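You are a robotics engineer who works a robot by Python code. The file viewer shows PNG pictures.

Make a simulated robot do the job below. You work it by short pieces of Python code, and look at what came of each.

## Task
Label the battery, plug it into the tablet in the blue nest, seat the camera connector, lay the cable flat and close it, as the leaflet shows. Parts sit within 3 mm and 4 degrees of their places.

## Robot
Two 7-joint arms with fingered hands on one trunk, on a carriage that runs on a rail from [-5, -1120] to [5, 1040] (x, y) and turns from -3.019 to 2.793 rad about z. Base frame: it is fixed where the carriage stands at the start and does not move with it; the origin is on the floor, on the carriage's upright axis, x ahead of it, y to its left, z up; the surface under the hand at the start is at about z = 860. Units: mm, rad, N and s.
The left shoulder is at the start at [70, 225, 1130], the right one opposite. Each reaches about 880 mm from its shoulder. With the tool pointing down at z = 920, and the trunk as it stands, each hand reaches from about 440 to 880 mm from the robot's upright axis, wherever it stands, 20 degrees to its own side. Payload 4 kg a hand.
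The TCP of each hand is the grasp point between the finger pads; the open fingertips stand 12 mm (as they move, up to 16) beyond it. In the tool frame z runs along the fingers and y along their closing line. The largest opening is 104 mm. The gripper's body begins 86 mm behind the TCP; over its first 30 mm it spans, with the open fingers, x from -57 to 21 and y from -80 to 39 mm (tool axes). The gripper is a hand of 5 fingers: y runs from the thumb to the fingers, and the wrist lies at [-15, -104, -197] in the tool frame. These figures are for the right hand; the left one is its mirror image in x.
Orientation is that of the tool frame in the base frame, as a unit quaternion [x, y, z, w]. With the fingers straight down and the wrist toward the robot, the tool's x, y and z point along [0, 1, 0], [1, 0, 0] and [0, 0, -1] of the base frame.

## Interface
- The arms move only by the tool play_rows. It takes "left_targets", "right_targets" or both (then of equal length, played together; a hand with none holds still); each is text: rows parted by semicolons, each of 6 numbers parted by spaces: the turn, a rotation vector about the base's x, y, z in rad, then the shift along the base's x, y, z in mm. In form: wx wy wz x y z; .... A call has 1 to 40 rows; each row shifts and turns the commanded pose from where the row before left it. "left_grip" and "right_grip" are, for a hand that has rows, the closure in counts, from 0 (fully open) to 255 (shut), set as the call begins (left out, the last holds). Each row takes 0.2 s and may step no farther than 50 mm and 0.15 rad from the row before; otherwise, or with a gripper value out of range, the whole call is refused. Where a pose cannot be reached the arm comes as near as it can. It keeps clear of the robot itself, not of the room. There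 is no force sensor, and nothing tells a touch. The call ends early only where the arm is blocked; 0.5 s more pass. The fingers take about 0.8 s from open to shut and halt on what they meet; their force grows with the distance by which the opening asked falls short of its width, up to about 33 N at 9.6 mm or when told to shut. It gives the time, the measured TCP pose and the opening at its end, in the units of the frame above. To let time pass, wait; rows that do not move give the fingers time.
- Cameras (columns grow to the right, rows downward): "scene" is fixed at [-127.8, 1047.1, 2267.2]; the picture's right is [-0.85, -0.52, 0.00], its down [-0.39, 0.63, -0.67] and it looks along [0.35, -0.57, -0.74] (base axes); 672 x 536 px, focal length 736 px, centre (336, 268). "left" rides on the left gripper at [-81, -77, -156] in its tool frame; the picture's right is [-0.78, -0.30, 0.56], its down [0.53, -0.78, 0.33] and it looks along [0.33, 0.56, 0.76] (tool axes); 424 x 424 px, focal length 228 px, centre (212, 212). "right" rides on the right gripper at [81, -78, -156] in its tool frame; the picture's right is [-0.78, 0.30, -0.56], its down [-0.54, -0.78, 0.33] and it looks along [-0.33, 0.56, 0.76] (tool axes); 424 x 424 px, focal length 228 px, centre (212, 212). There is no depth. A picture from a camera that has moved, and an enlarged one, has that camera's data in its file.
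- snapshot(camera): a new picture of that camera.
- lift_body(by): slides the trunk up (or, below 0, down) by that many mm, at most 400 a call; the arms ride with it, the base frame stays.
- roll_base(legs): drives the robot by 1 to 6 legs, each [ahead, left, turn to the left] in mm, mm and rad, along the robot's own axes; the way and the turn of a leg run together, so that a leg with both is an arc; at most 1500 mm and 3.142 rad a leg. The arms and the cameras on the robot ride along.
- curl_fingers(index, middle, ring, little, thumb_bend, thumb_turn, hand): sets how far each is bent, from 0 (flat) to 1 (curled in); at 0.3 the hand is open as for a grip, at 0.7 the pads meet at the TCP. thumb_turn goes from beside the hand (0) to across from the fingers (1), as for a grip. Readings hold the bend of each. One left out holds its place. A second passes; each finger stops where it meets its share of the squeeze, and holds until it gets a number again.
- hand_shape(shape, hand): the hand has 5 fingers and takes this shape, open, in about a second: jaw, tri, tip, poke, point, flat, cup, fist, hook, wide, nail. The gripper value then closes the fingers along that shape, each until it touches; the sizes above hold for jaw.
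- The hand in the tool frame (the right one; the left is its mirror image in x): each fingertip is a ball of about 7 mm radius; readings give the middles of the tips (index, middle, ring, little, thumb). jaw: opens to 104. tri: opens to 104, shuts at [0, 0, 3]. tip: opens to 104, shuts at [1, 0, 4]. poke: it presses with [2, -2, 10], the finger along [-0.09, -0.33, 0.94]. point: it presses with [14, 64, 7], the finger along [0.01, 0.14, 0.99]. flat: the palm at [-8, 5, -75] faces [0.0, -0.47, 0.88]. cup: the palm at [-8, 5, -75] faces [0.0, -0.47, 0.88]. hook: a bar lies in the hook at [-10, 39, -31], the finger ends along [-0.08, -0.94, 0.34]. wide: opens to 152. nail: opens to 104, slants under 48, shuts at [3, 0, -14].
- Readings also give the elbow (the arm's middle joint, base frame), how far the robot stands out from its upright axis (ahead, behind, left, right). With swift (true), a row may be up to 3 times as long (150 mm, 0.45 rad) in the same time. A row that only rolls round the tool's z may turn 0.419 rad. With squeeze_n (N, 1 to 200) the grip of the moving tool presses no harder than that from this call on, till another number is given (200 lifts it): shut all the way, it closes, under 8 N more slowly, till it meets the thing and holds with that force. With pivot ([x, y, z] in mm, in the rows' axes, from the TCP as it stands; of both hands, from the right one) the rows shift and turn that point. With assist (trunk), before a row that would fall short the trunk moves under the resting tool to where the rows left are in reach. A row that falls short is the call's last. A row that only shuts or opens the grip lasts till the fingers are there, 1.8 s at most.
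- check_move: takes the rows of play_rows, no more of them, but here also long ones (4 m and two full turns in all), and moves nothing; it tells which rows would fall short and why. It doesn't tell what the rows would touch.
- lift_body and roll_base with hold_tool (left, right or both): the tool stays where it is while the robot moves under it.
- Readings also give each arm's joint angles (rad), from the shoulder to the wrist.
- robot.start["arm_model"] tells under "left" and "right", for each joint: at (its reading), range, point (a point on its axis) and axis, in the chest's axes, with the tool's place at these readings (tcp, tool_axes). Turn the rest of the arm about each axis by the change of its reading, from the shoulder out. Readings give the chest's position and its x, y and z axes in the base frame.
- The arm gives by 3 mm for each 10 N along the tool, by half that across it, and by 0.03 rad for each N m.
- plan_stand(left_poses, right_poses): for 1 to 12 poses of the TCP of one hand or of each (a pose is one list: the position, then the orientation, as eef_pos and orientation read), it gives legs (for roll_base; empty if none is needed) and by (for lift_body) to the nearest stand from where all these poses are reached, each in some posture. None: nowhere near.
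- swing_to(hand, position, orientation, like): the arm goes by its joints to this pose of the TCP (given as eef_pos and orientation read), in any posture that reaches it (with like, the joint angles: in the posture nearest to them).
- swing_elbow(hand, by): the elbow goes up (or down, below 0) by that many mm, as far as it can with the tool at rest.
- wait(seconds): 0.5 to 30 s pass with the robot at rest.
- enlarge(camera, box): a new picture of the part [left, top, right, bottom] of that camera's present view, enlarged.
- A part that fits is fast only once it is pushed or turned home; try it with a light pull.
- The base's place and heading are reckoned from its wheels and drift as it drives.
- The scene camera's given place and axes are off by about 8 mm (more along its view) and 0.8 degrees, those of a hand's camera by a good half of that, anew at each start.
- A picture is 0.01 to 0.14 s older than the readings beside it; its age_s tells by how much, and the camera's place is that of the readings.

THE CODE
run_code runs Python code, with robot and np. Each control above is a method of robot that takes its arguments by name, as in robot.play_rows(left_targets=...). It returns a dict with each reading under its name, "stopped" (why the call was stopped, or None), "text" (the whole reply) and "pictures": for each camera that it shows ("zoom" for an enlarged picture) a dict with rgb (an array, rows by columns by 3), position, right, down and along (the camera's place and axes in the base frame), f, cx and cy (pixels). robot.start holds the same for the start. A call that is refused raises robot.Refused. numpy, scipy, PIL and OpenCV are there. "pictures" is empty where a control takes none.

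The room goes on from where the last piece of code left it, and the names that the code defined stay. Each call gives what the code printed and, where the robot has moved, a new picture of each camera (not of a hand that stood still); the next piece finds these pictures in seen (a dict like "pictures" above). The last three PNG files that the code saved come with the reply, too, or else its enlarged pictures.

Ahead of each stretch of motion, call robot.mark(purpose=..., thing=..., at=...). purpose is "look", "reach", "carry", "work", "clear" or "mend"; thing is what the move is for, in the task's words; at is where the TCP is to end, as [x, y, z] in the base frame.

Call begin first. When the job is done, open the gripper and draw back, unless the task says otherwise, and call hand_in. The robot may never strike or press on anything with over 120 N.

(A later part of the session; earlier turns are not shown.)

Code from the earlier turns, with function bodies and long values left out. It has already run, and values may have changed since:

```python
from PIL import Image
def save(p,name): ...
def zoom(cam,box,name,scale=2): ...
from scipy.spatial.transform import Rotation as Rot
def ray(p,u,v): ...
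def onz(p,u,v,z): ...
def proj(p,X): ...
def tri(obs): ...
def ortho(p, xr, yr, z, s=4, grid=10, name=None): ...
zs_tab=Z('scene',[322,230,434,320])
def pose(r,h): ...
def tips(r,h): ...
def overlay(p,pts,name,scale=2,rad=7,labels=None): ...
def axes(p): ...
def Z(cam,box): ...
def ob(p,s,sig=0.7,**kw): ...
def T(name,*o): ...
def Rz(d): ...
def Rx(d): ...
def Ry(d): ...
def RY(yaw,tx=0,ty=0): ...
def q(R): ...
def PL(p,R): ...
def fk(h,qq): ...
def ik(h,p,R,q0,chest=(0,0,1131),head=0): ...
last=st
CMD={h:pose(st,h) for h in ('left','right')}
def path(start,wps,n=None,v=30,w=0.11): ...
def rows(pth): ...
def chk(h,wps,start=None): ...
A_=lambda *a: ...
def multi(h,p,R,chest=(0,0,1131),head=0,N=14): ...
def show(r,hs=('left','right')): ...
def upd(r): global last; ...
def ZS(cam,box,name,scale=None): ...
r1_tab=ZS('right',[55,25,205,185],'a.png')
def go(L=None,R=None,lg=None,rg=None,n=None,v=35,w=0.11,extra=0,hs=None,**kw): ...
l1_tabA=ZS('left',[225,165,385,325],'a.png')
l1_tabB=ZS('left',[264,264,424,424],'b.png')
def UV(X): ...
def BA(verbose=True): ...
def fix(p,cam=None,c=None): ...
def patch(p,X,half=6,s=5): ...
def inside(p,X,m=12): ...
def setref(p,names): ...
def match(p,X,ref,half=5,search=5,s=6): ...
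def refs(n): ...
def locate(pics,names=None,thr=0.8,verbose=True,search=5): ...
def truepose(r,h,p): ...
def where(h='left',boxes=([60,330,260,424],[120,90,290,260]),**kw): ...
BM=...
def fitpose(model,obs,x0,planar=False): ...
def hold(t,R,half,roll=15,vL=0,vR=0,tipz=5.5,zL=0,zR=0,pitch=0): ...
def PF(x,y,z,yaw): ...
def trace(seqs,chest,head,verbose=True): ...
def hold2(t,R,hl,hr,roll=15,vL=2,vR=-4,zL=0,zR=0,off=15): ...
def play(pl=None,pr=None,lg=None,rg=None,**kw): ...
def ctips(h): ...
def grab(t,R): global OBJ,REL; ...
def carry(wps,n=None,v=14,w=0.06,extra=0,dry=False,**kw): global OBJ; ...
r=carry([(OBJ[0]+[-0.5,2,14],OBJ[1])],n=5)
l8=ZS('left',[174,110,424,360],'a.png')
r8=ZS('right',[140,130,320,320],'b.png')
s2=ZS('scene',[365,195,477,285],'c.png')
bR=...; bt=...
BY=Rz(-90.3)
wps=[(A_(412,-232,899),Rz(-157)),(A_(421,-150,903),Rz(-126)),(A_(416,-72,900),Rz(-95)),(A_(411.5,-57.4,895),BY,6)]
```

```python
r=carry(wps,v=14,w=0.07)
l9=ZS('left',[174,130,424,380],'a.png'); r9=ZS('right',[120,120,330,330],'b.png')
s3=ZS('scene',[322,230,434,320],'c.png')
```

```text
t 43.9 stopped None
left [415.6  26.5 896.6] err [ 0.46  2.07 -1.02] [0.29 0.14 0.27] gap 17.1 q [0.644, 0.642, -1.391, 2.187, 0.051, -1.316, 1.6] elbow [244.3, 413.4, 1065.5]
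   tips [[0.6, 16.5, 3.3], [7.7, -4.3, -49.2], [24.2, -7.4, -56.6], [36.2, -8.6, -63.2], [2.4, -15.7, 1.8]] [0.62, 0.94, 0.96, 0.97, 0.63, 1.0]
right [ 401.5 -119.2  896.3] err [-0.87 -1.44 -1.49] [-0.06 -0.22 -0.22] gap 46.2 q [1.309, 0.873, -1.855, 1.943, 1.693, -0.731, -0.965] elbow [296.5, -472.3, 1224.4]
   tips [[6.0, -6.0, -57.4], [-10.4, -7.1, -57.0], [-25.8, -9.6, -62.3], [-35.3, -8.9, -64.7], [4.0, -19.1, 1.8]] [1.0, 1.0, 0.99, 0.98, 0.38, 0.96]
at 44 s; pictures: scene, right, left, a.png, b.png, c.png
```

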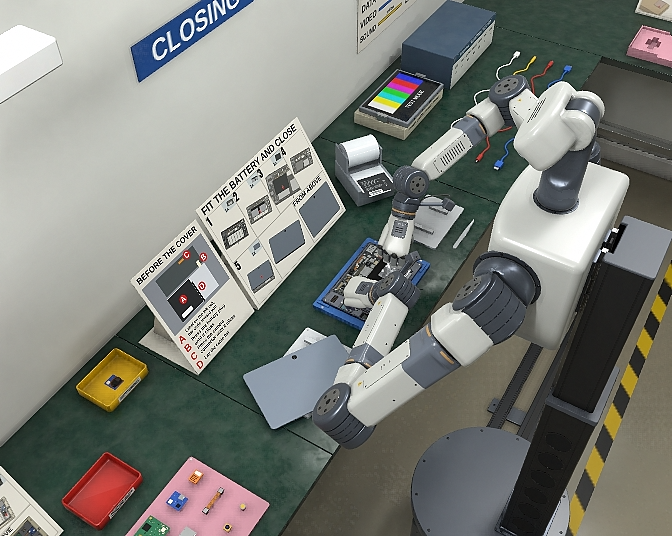

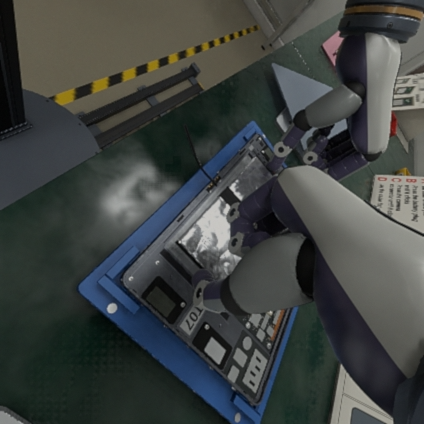

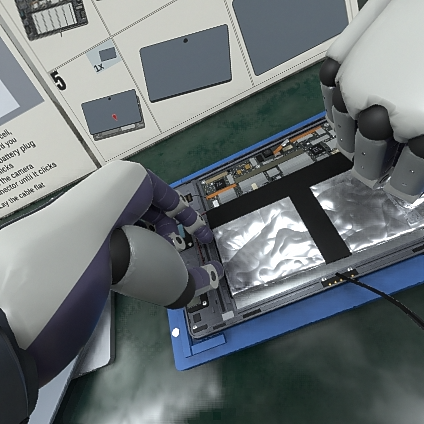

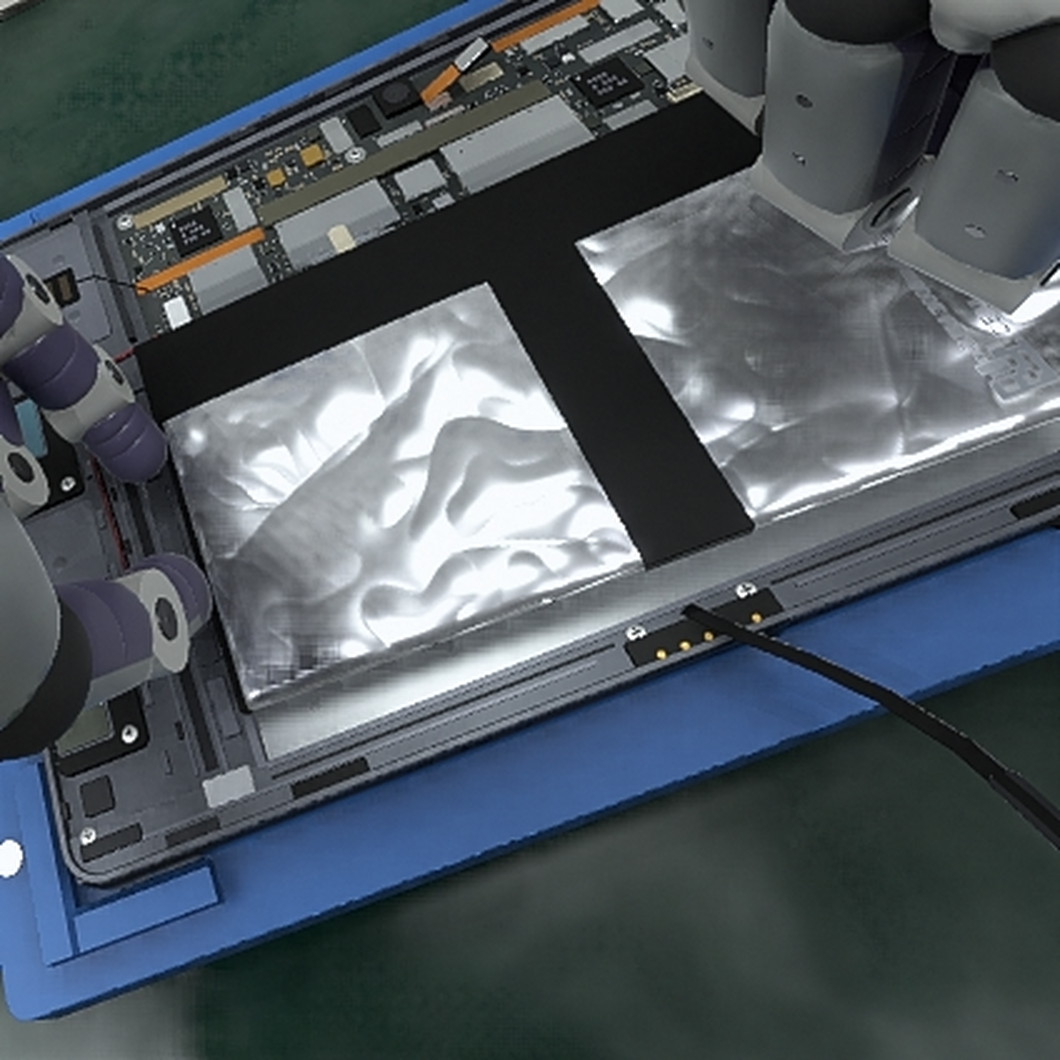

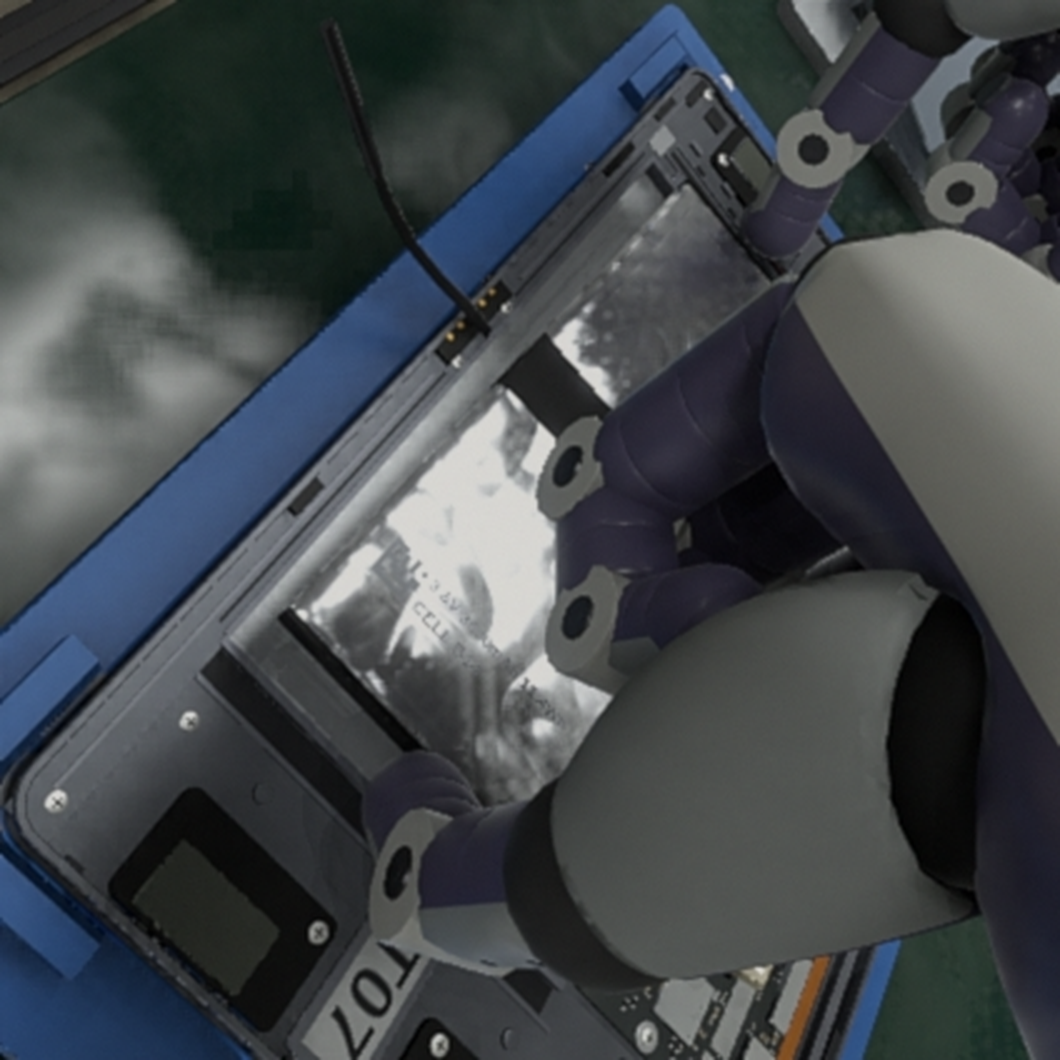

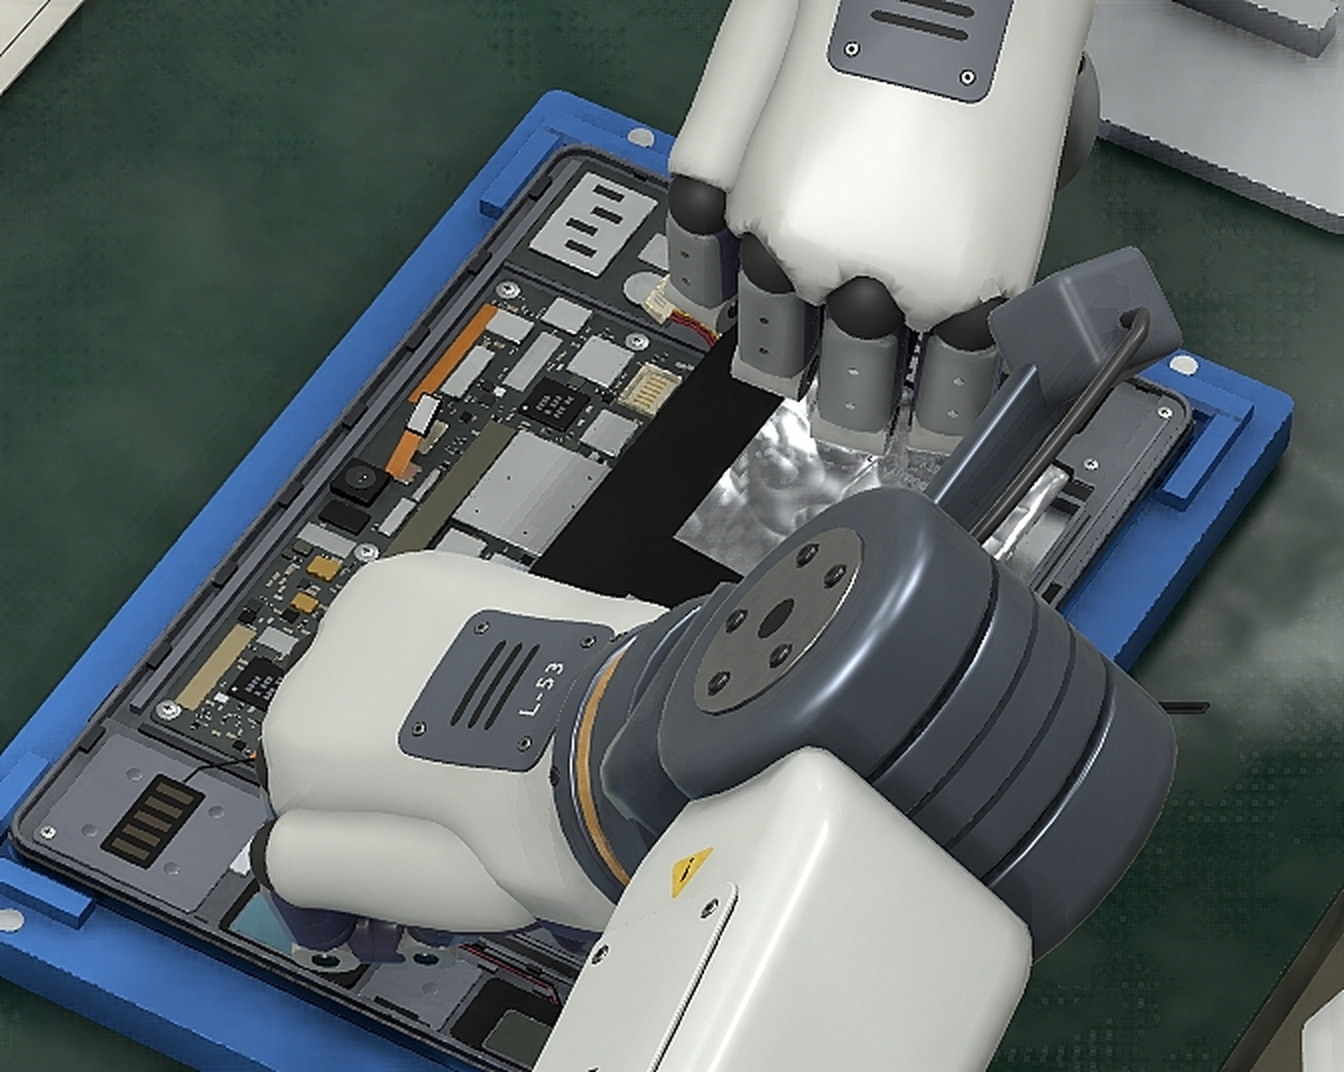

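```python
l9b=Z('left',[165,240,345,375]); locate([l9,l9b]); r9b=Z('right',[70,230,280,424]); locate([r9,r9b])
bt,bR=fitpose(BM,[(l9,2.5,dict(batA=(134,346),c1in=(487,282),c2in=(577,243),c1near=(640,558),c2near=(753,516),c1far=(165,418),batC=(243,700))),(r9,2.5,dict(c1near=(552,338),c2near=(507,386),batD=(286,612))),(s3,2,dict(c2in=(674,540),plug=(659,297)))],A_(411,-57,895,-90,0,0))
def corners(p,z,cs,half=9,s=14):
    return np.hstack([np.pad(ortho(fix(p),(x-half,x+half),(y-half,y+half),z,s=s,grid=5),((2,2),(2,2),(0,0))) for x,y in cs])
cs=[(371,20),(451,20),(451,-135),(371,-135)]
Image.fromarray(np.vstack([corners(zs_tab,875,cs),corners(r1_tab,875,cs),np.hstack([corners(l1_tabB,875,cs[:1]),corners(l1_tabA,875,cs[1:3]),corners(r9,875,cs[3:])])])).save('a.png')
```

```text
11 pts [('scrFL', 0.7), ('scrM', 0.2), ('scrJ', 0.2), ('scrN', 0.4), ('scrH', 0.5), ('scrI', 0.6), ('dimple1', 0.2), ('ndotNL', 0.2), ('scrJ', 0.2), ('scrN', 0.6), ('scrH', 0.4)] [ 0.09 -0.09  0.13] [-0.47 -0.48  1.17]
16 pts [('ndotNL', 0.8), ('scrA', 0.5), ('scrC', 0.7), ('scrE', 1.3), ('scrJ', 0.8), ('scrN', 1.2), ('scrH', 1.2), ('scrI', 1.2), ('ndotNR', 2.3), ('ndotFR', 1.4), ('scrA', 0.5), ('scrC', 0.8), ('scrD', 0.7), ('scrE', 2.0), ('scrFR', 1.8), ('disc', 1.0)] [ 0.04 -0.05  0.06] [-0.13 -0.67  0.92]
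pose [414.37 -56.99 890.24 -93.33  -3.46   3.23] rms px 1.2
at 44 s; pictures: a.png
```

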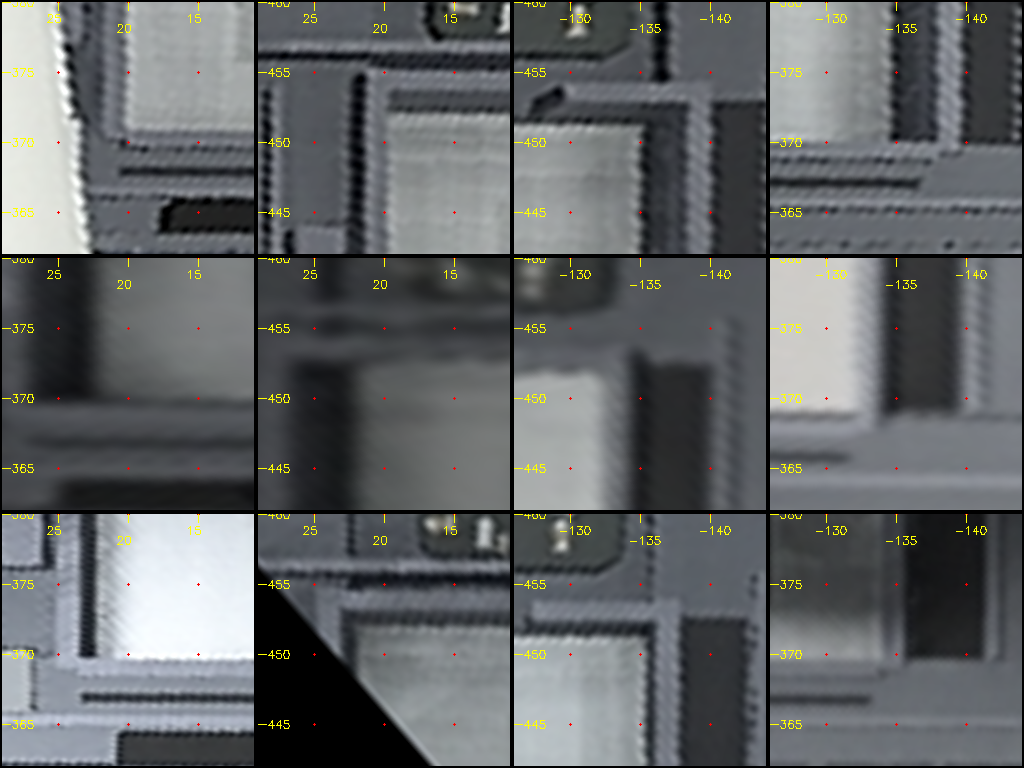

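```python
la=ZS('left',[190,195,300,305],'a.png'); ra=ZS('right',[215,125,305,215],'b.png'); lb=ZS('left',[274,160,384,270],'c.png')
```

```text
at 44 s; pictures: a.png, b.png, c.png
```

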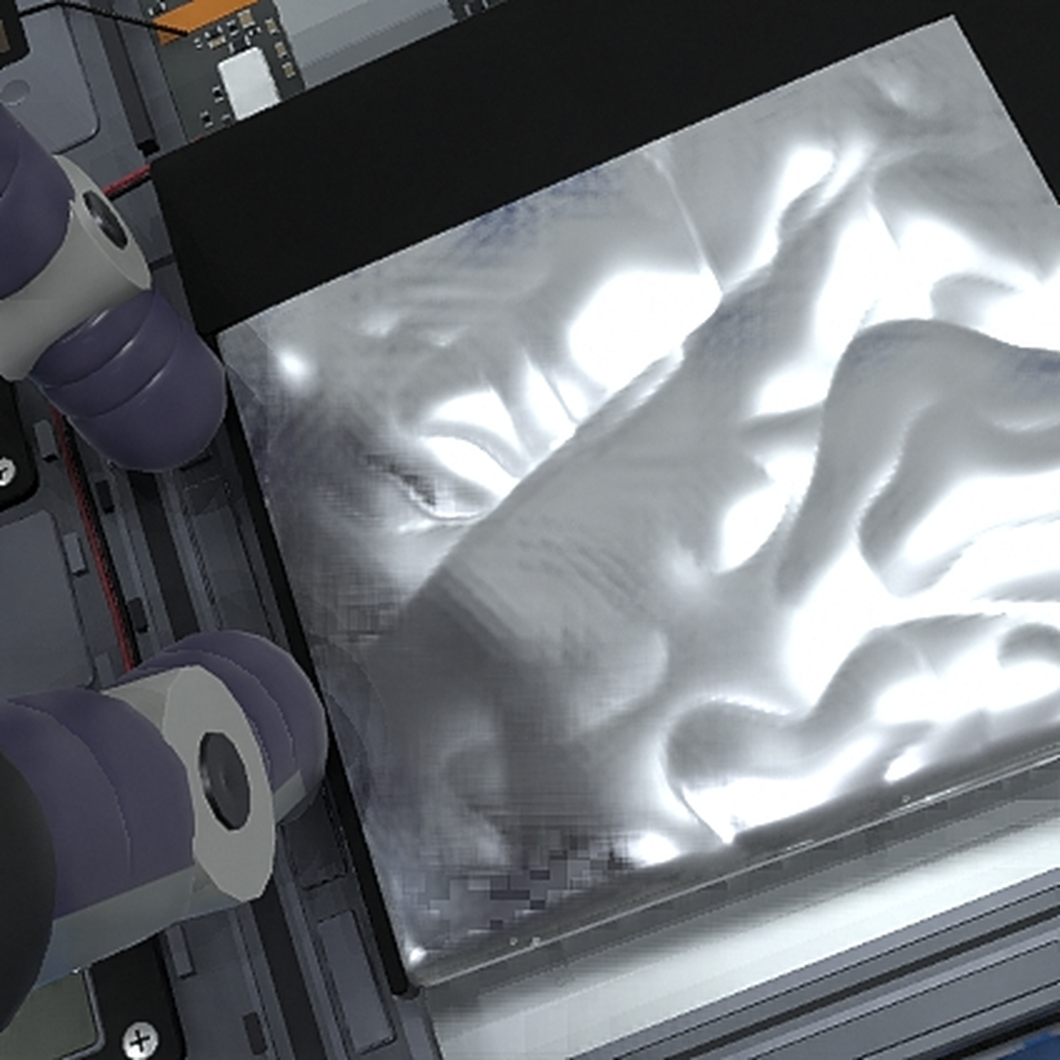

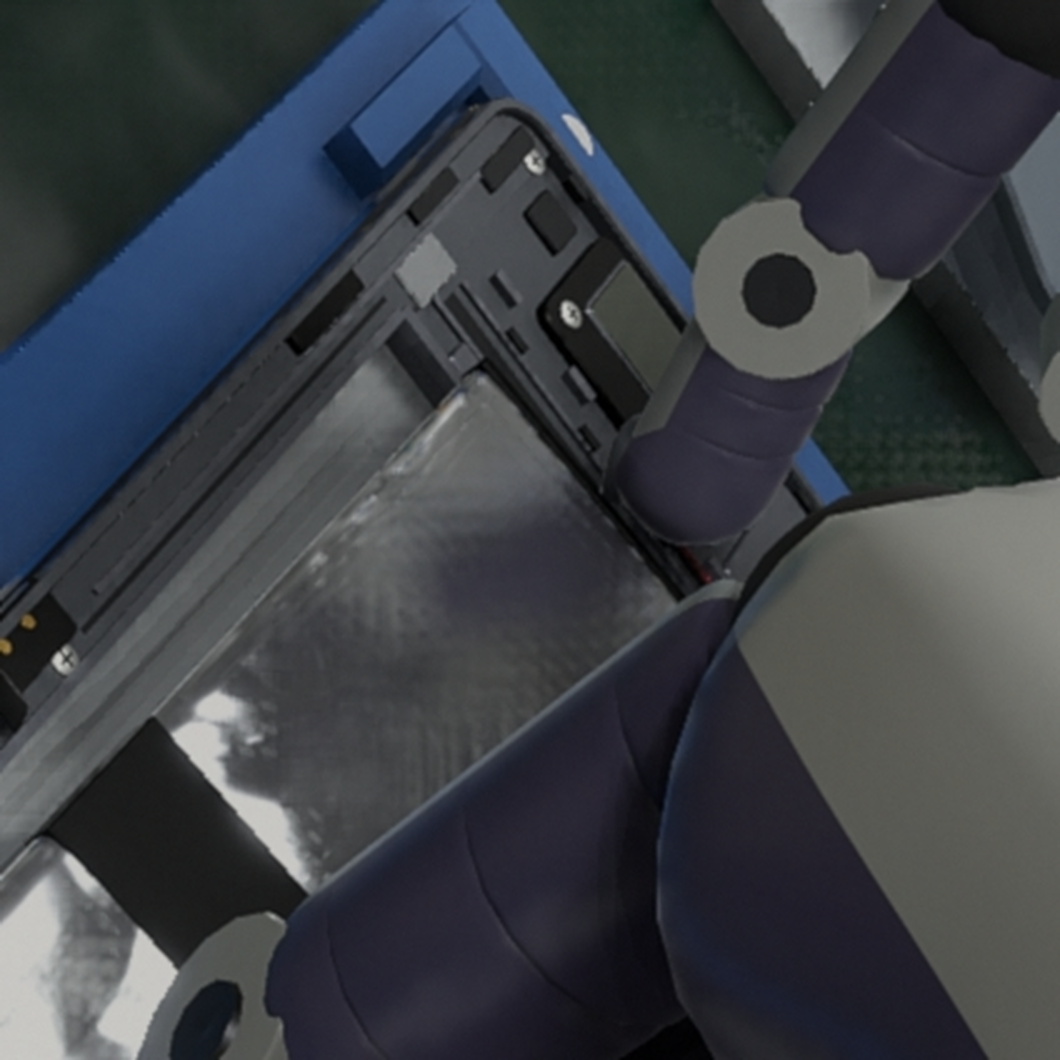

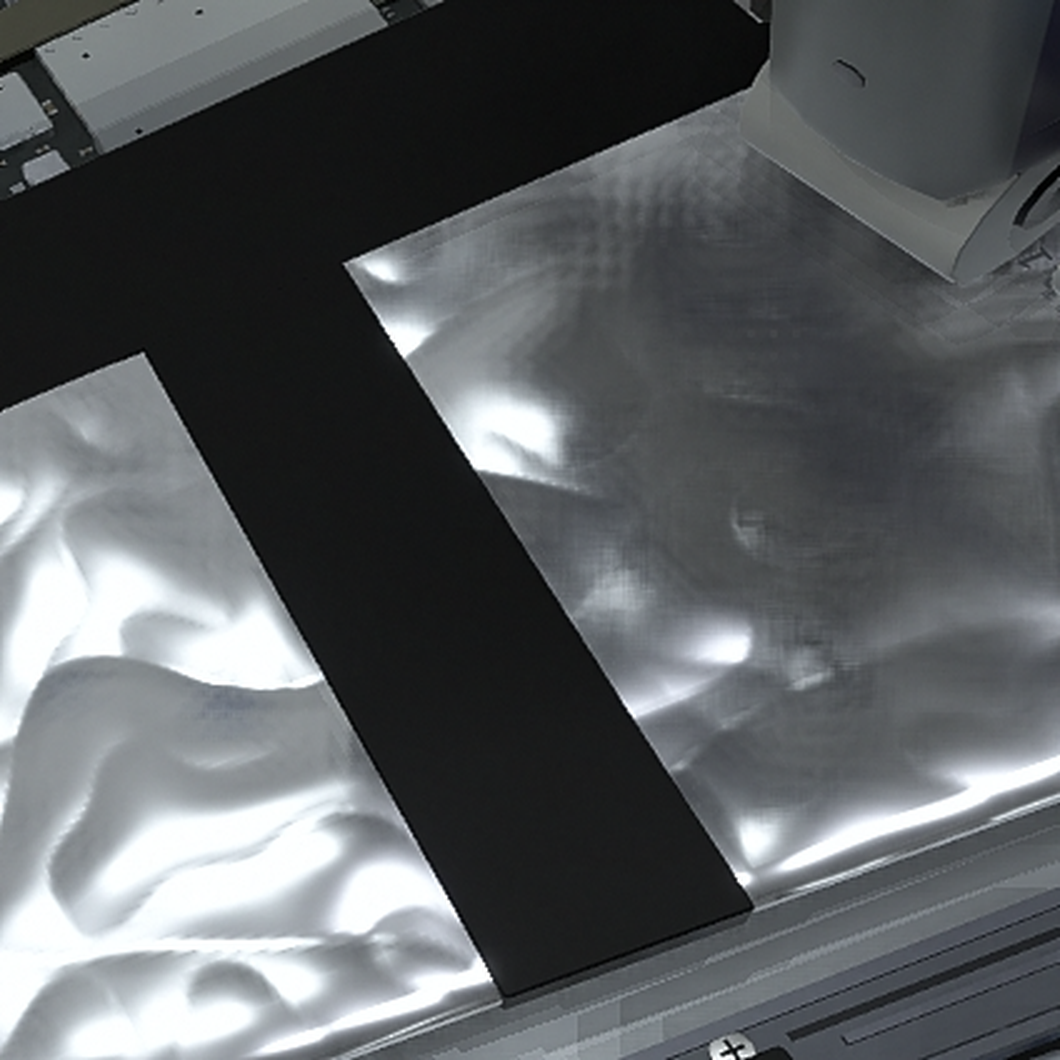

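```python
obsB=[(la,2.5,dict(batA=(149,163),c1in=(952,14),c1far=(216,337))),(lb,2.5,dict(c1in=(144,352),c2in=(343,264),c1near=(499,992),c2near=(749,899))),(ra,2.5,dict(c1near=(156,718),c2near=(52,836),batC=(483,366))),(r9,2.5,dict(batD=(286,612))),(s3,2,dict(c2in=(674,540)))]
bt,bR=fitpose(BM,obsB,A_(411,-57,895,-90,0,0))
for p,s,d in obsB: print({n:(proj(fix(p),bt+bR@BM[n])-np.array(uv)/s).round(1).tolist() for n,uv in d.items()})
print({n:(bt+bR@BM[n]).round(1).tolist() for n in ('batA','batB','batC','batD')})
T('c1near',(lb,2.5,499,992),(ra,2.5,156,718));T('c2near',(lb,2.5,749,899),(ra,2.5,52,836));T('C',(la,2.5,408,968),(ra,2.5,478,372));T('c2in',(lb,2.5,343,264),(s3,2,674,540))
for h,p,ii in (('left',l9,[0,4]),('right',r9,[4])):
    t,R=truepose(last,h,p); X=(t+np.array(last[h+'_fingertips'])@R.T)[ii]; print(h,t-CMD[h][0],X,(X-bt)@bR)
```

```text
pose [413.49 -56.52 890.5  -93.06  -3.5    4.5 ] rms px 1.19
{'batA': [2.6, 1.5], 'c1in': [-0.1, -0.4], 'c1far': [0.3, -2.4]}
{'c1in': [-0.7, -0.7], 'c2in': [-0.6, -0.2], 'c1near': [1.3, -0.9], 'c2near': [-1.4, 0.9]}
{'c1near': [-1.1, 1.5], 'c2near': [-0.1, -1.9], 'batC': [-0.0, -2.2]}
{'batD': [-0.4, -0.6]}
{'c2in': [-0.5, -0.0]}
{'batA': [457.6, 19.0, 888.9], 'batB': [449.3, -135.9, 898.4], 'batC': [377.8, 22.7, 882.6], 'batD': [369.4, -132.0, 892.1]}
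c1near [374.23 -49.3  887.2 ] [0.01 0.01]
c2near [373.56 -67.27 888.03] [0.1 0.1]
C [378.73  21.44 882.37] [0.48 0.48]
c2in [433.1  -70.14 892.92] [0.02 0.02]
left [ 2.    2.62 -1.29] [[433.83  26.72 894.13]
 [401.64  28.84 892.85]] [[-83.83  16.5    7.49]
 [-84.3  -15.75   8.77]]
right [-1.44 -0.54 -2.21] [[ 401.97 -137.84  894.5 ]] [[81.91 -7.21 -0.44]]
at 44 s; pictures: none, as the robot has not moved
```

```python
BAY=A_(410.65,-56.85); BY=Rz(-90.28)
grab(bt,Rz(-93.06))
r=carry([(A_(BAY[0],BAY[1]-0.2,bt[2]-0.5),BY,2),(A_(BAY[0],BAY[1]-0.2,bt[2]-3.5),BY,2)],n=5)
la=ZS('left',[190,195,300,305],'a.png'); ra=ZS('right',[160,130,300,270],'b.png'); lb=ZS('left',[274,160,384,270],'c.png')
```

```text
t 45.3 stopped None
left [410.2  27.  892.5] err [ 1.82  3.11 -1.62] [ 0.19 -0.11  0.23] gap 17.1 q [0.614, 0.623, -1.391, 2.19, 0.005, -1.36, 1.637] elbow [238.8, 410.0, 1058.1]
   tips [[0.6, 16.5, 3.3], [7.7, -4.3, -49.2], [24.2, -7.4, -56.6], [36.2, -8.6, -63.2], [2.4, -15.7, 1.8]] [0.62, 0.94, 0.96, 0.97, 0.63, 1.0]
right [ 400.9 -120.9  893.5] err [-1.62 -2.14 -0.79] [-0.54  0.11 -0.25] gap 46.2 q [1.3, 0.86, -1.847, 1.92, 1.724, -0.761, -1.033] elbow [297.2, -468.7, 1221.6]
   tips [[6.0, -6.0, -57.4], [-10.4, -7.1, -57.0], [-25.8, -9.6, -62.3], [-35.3, -8.9, -64.7], [4.0, -19.1, 1.8]] [1.0, 1.0, 0.99, 0.98, 0.38, 0.96]
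at 45 s; pictures: scene, right, left, a.png, b.png, c.png
```

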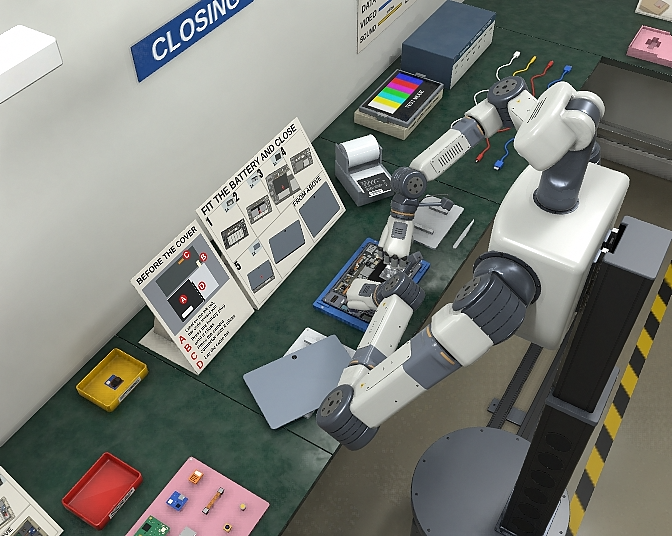

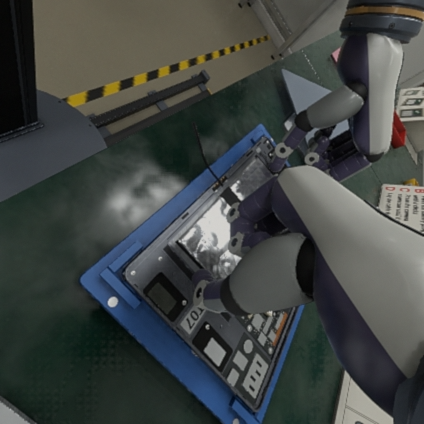

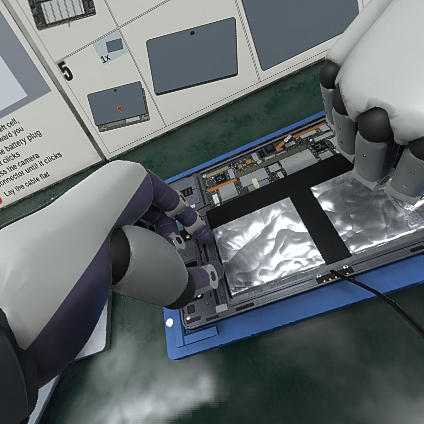

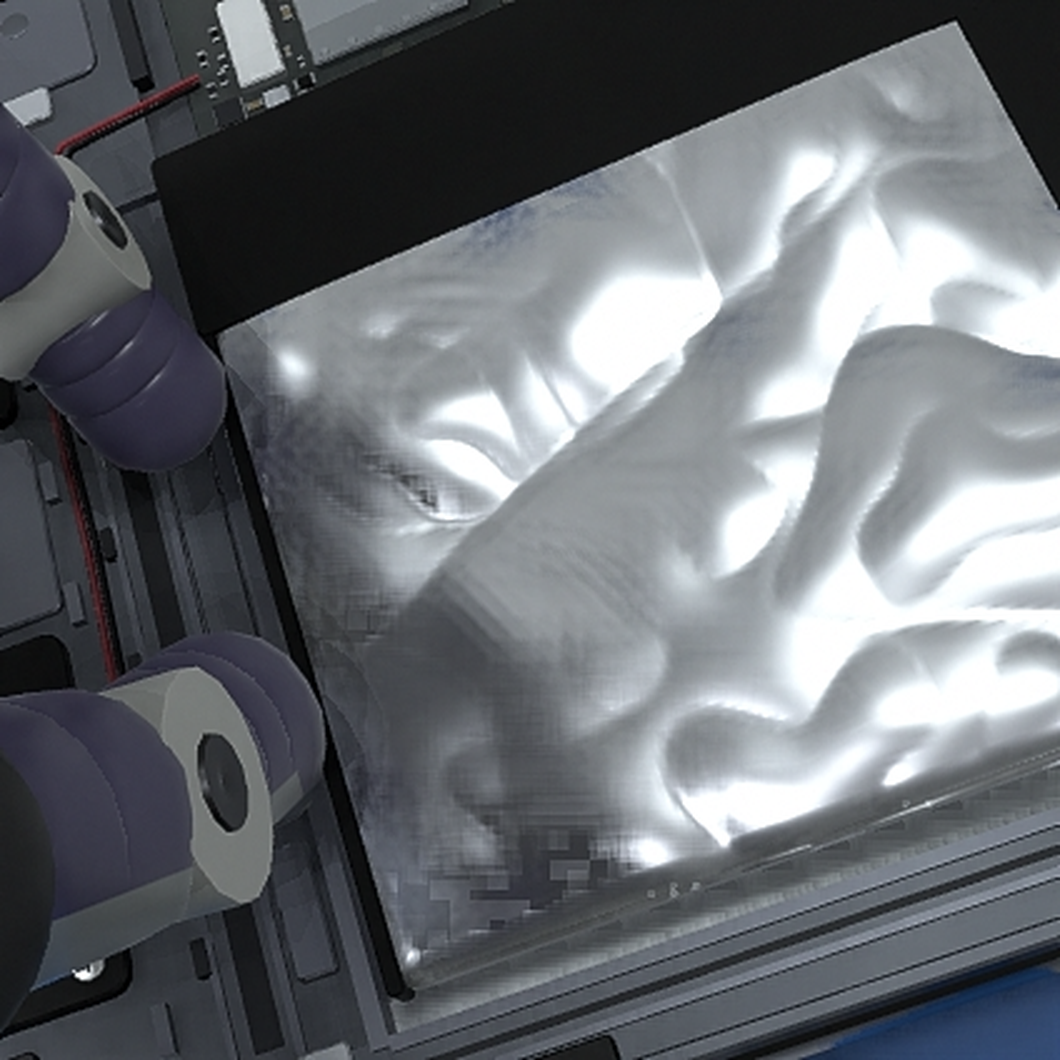

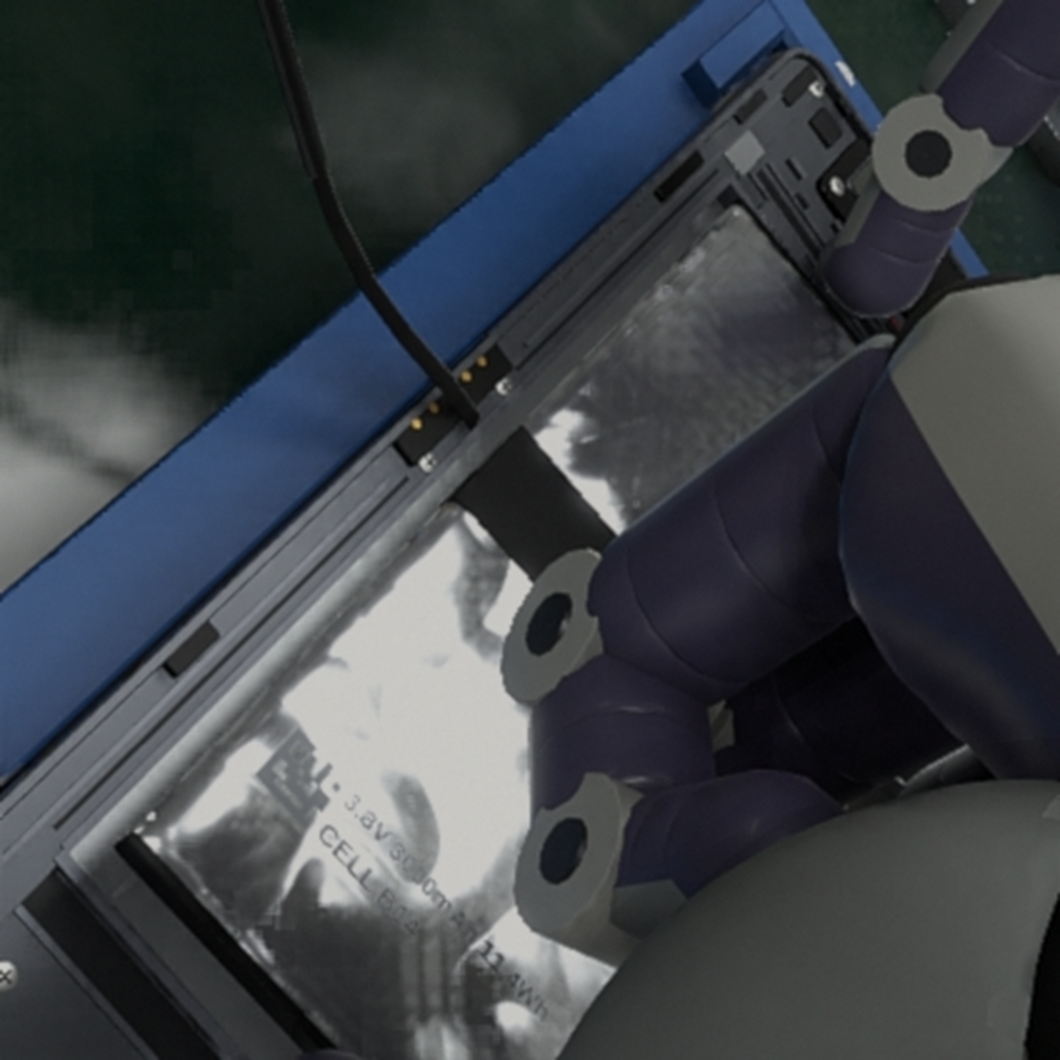

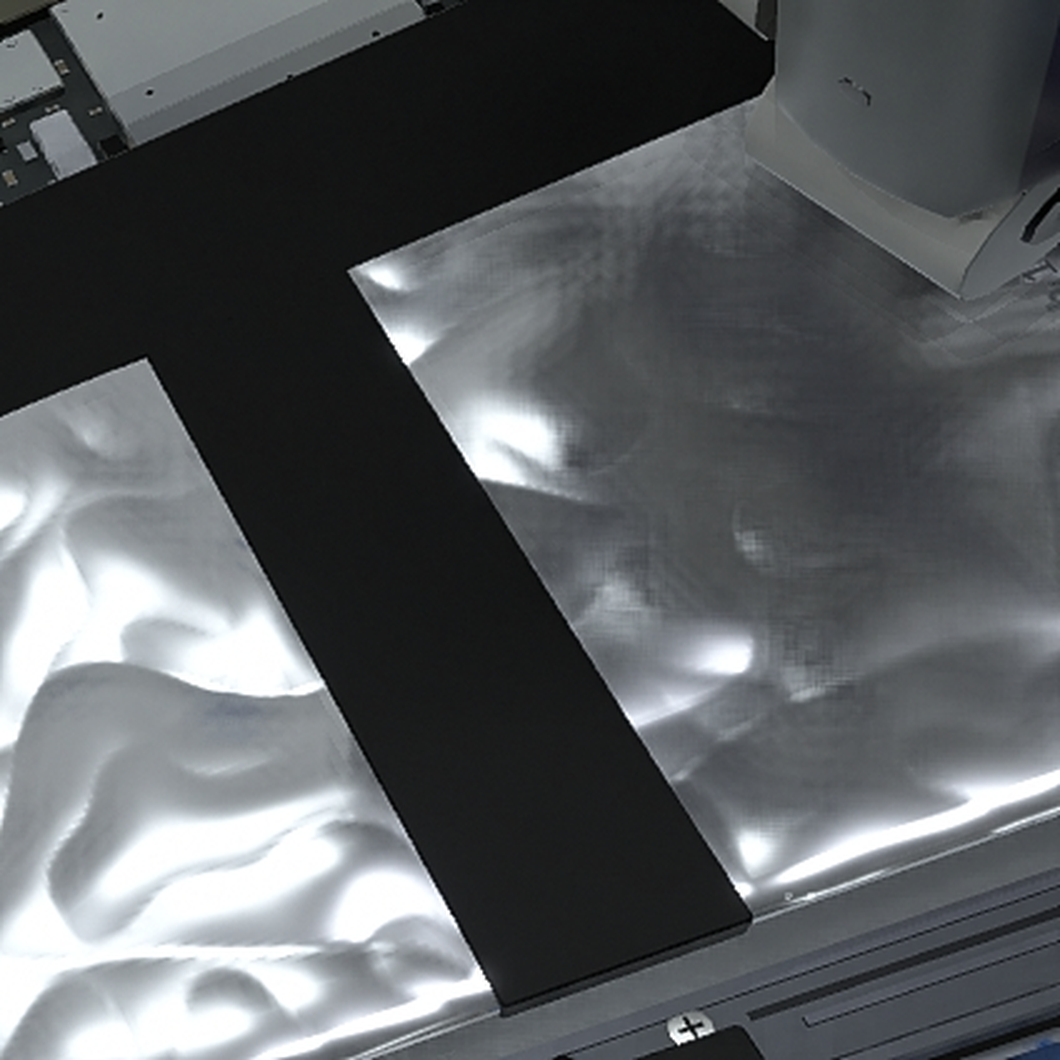

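```python
locate([Z('left',[165,240,345,375]),Z('left',[190,130,350,260]),lb]); locate([ra,Z('right',[70,230,280,424])])
obsB=[(la,2.5,dict(batA=(152,161),c1in=(956,20),c1far=(216,337))),(lb,2.5,dict(c1in=(147,357),c2in=(347,270),c1near=(499,1004),c2near=(749,912))),(ra,2.5,dict(c1near=(524,426),c2near=(455,502),batC=(739,201),batD=(131,834)))]
bt,bR=fitpose(BM,obsB,A_(411,-57,890,-90,0,0))
for p,s,d in obsB: print({n:(proj(fix(p),bt+bR@BM[n])-np.array(uv)/s).round(1).tolist() for n,uv in d.items()})
print({n:(bt+bR@BM[n]).round(1).tolist() for n in ('batA','batB','batC','batD')})
T('c1near',(lb,2.5,499,1004),(ra,2.5,524,426));T('c2near',(lb,2.5,749,912),(ra,2.5,455,502));T('C',(la,2.5,408,972),(ra,2.5,737,206))
for h,p,ii in (('left',la,[0,4]),('right',ra,[4])):
    t,R=truepose(last,h,p); X=(t+np.array(last[h+'_fingertips'])@R.T)[ii]; print(h,t-CMD[h][0],X,(X-bt)@bR)
s3=ZS('scene',[322,230,434,320],'c.png')
```

```text
4 pts [('scrJ', 0.6), ('scrH', 0.6), ('scrFL', 0.5), ('scrM', 0.3)] [-0.01 -0.1   0.04] [-0.3   0.78  0.25]
11 pts [('ndotNL', 0.5), ('scrJ', 0.1), ('scrN', 0.6), ('scrI', 1.7), ('ndotNR', 0.5), ('scrA', 1.7), ('scrC', 1.0), ('scrD', 0.7), ('scrE', 1.0), ('scrFR', 1.3), ('disc', 0.5)] [ 0.1  -0.28  0.18] [-1.39 -0.28  0.95]
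pose [410.87 -56.81 887.07 -90.85  -3.46   4.83] rms px 1.29
{'batA': [1.7, 2.1], 'c1in': [-0.5, -0.7], 'c1far': [0.3, -2.2]}
{'c1in': [-0.7, -0.6], 'c2in': [-0.5, 0.0], 'c1near': [0.9, -1.6], 'c2near': [-1.4, 0.5]}
{'c1near': [-0.9, -0.1], 'c2near': [0.2, -2.7], 'batC': [-0.7, -1.8], 'batD': [-2.3, -0.1]}
{'batA': [452.0, 20.3, 885.8], 'batB': [449.7, -134.8, 895.1], 'batC': [372.2, 20.9, 879.0], 'batD': [369.7, -134.0, 888.4]}
c1near [371.52 -51.17 883.31] [0.21 0.21]
c2near [371.62 -69.21 883.94] [0.25 0.25]
C [373.31  19.48 879.03] [0.12 0.12]
left [ 1.52  4.06 -2.01] [[426.59  28.43 889.97]
 [394.34  28.95 888.58]] [[-85.13  15.07   6.81]
 [-85.25 -17.19   8.14]]
right [-3.31 -2.44 -2.79] [[ 401.18 -140.67  890.6 ]] [[84.06 -8.53 -0.82]]
at 45 s; pictures: c.png
```

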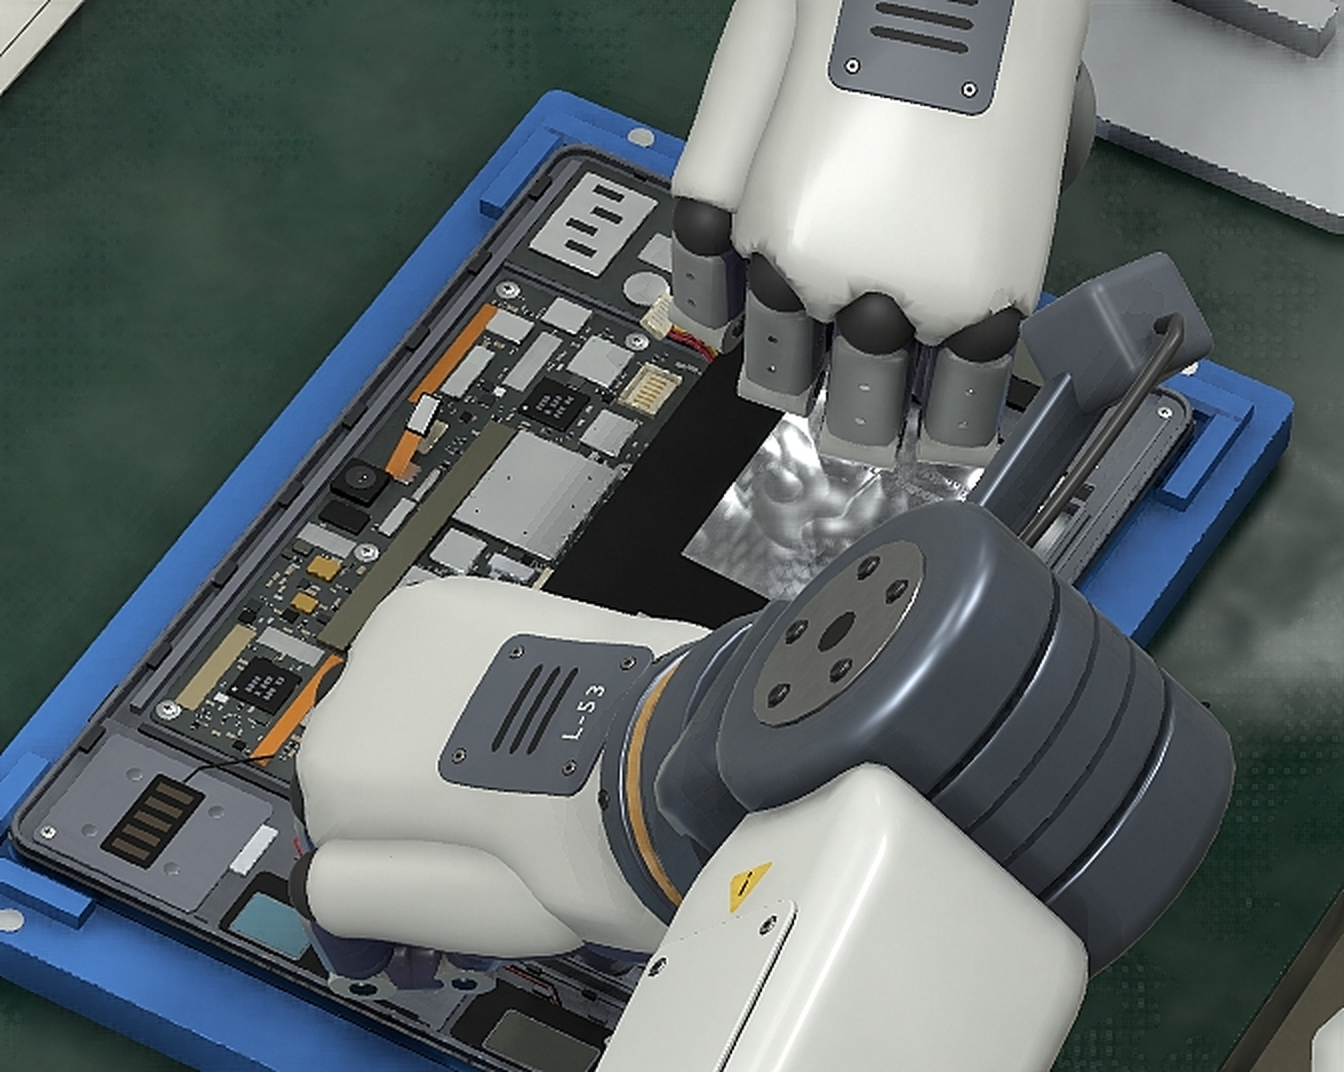

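```python
grab(bt,bR)
Rn=Rot.from_euler('ZYX',[-90.28,-2.6,0],degrees=True).as_matrix()
tn=A_(410.55,-56.7,878.4+77.7*np.sin(np.radians(2.6)))
r=carry([(tn,Rn)],n=6)
la=ZS('left',[190,195,300,305],'a.png'); ra=ZS('right',[160,130,300,290],'b.png'); lb=ZS('left',[274,160,384,270],'c.png')
```

```text
t 47.2 stopped None
left [409.9  26.5 891.9] err [1.64 2.64 1.45] [ 0.34 -0.3  -0.  ] gap 17.6 q [0.642, 0.604, -1.361, 2.168, 0.131, -1.393, 1.6] elbow [245.3, 403.0, 1058.3]
   tips [[0.0, 15.1, 4.4], [7.7, -4.3, -49.2], [24.2, -7.4, -56.6], [36.2, -8.6, -63.2], [2.4, -15.7, 1.8]] [0.63, 0.94, 0.96, 0.97, 0.63, 1.0]
right [ 401.1 -119.7  889.7] err [-2.04 -0.89  0.87] [-0.22  0.01 -0.13] gap 46.2 q [1.269, 0.838, -1.812, 1.84, 1.857, -0.824, -1.131] elbow [301.5, -465.0, 1214.1]
   tips [[6.0, -6.0, -57.4], [-10.4, -7.1, -57.0], [-25.8, -9.6, -62.3], [-35.3, -8.9, -64.7], [4.0, -19.1, 1.8]] [1.0, 1.0, 0.99, 0.98, 0.38, 0.96]
at 47 s; pictures: scene, right, left, a.png, b.png, c.png
```

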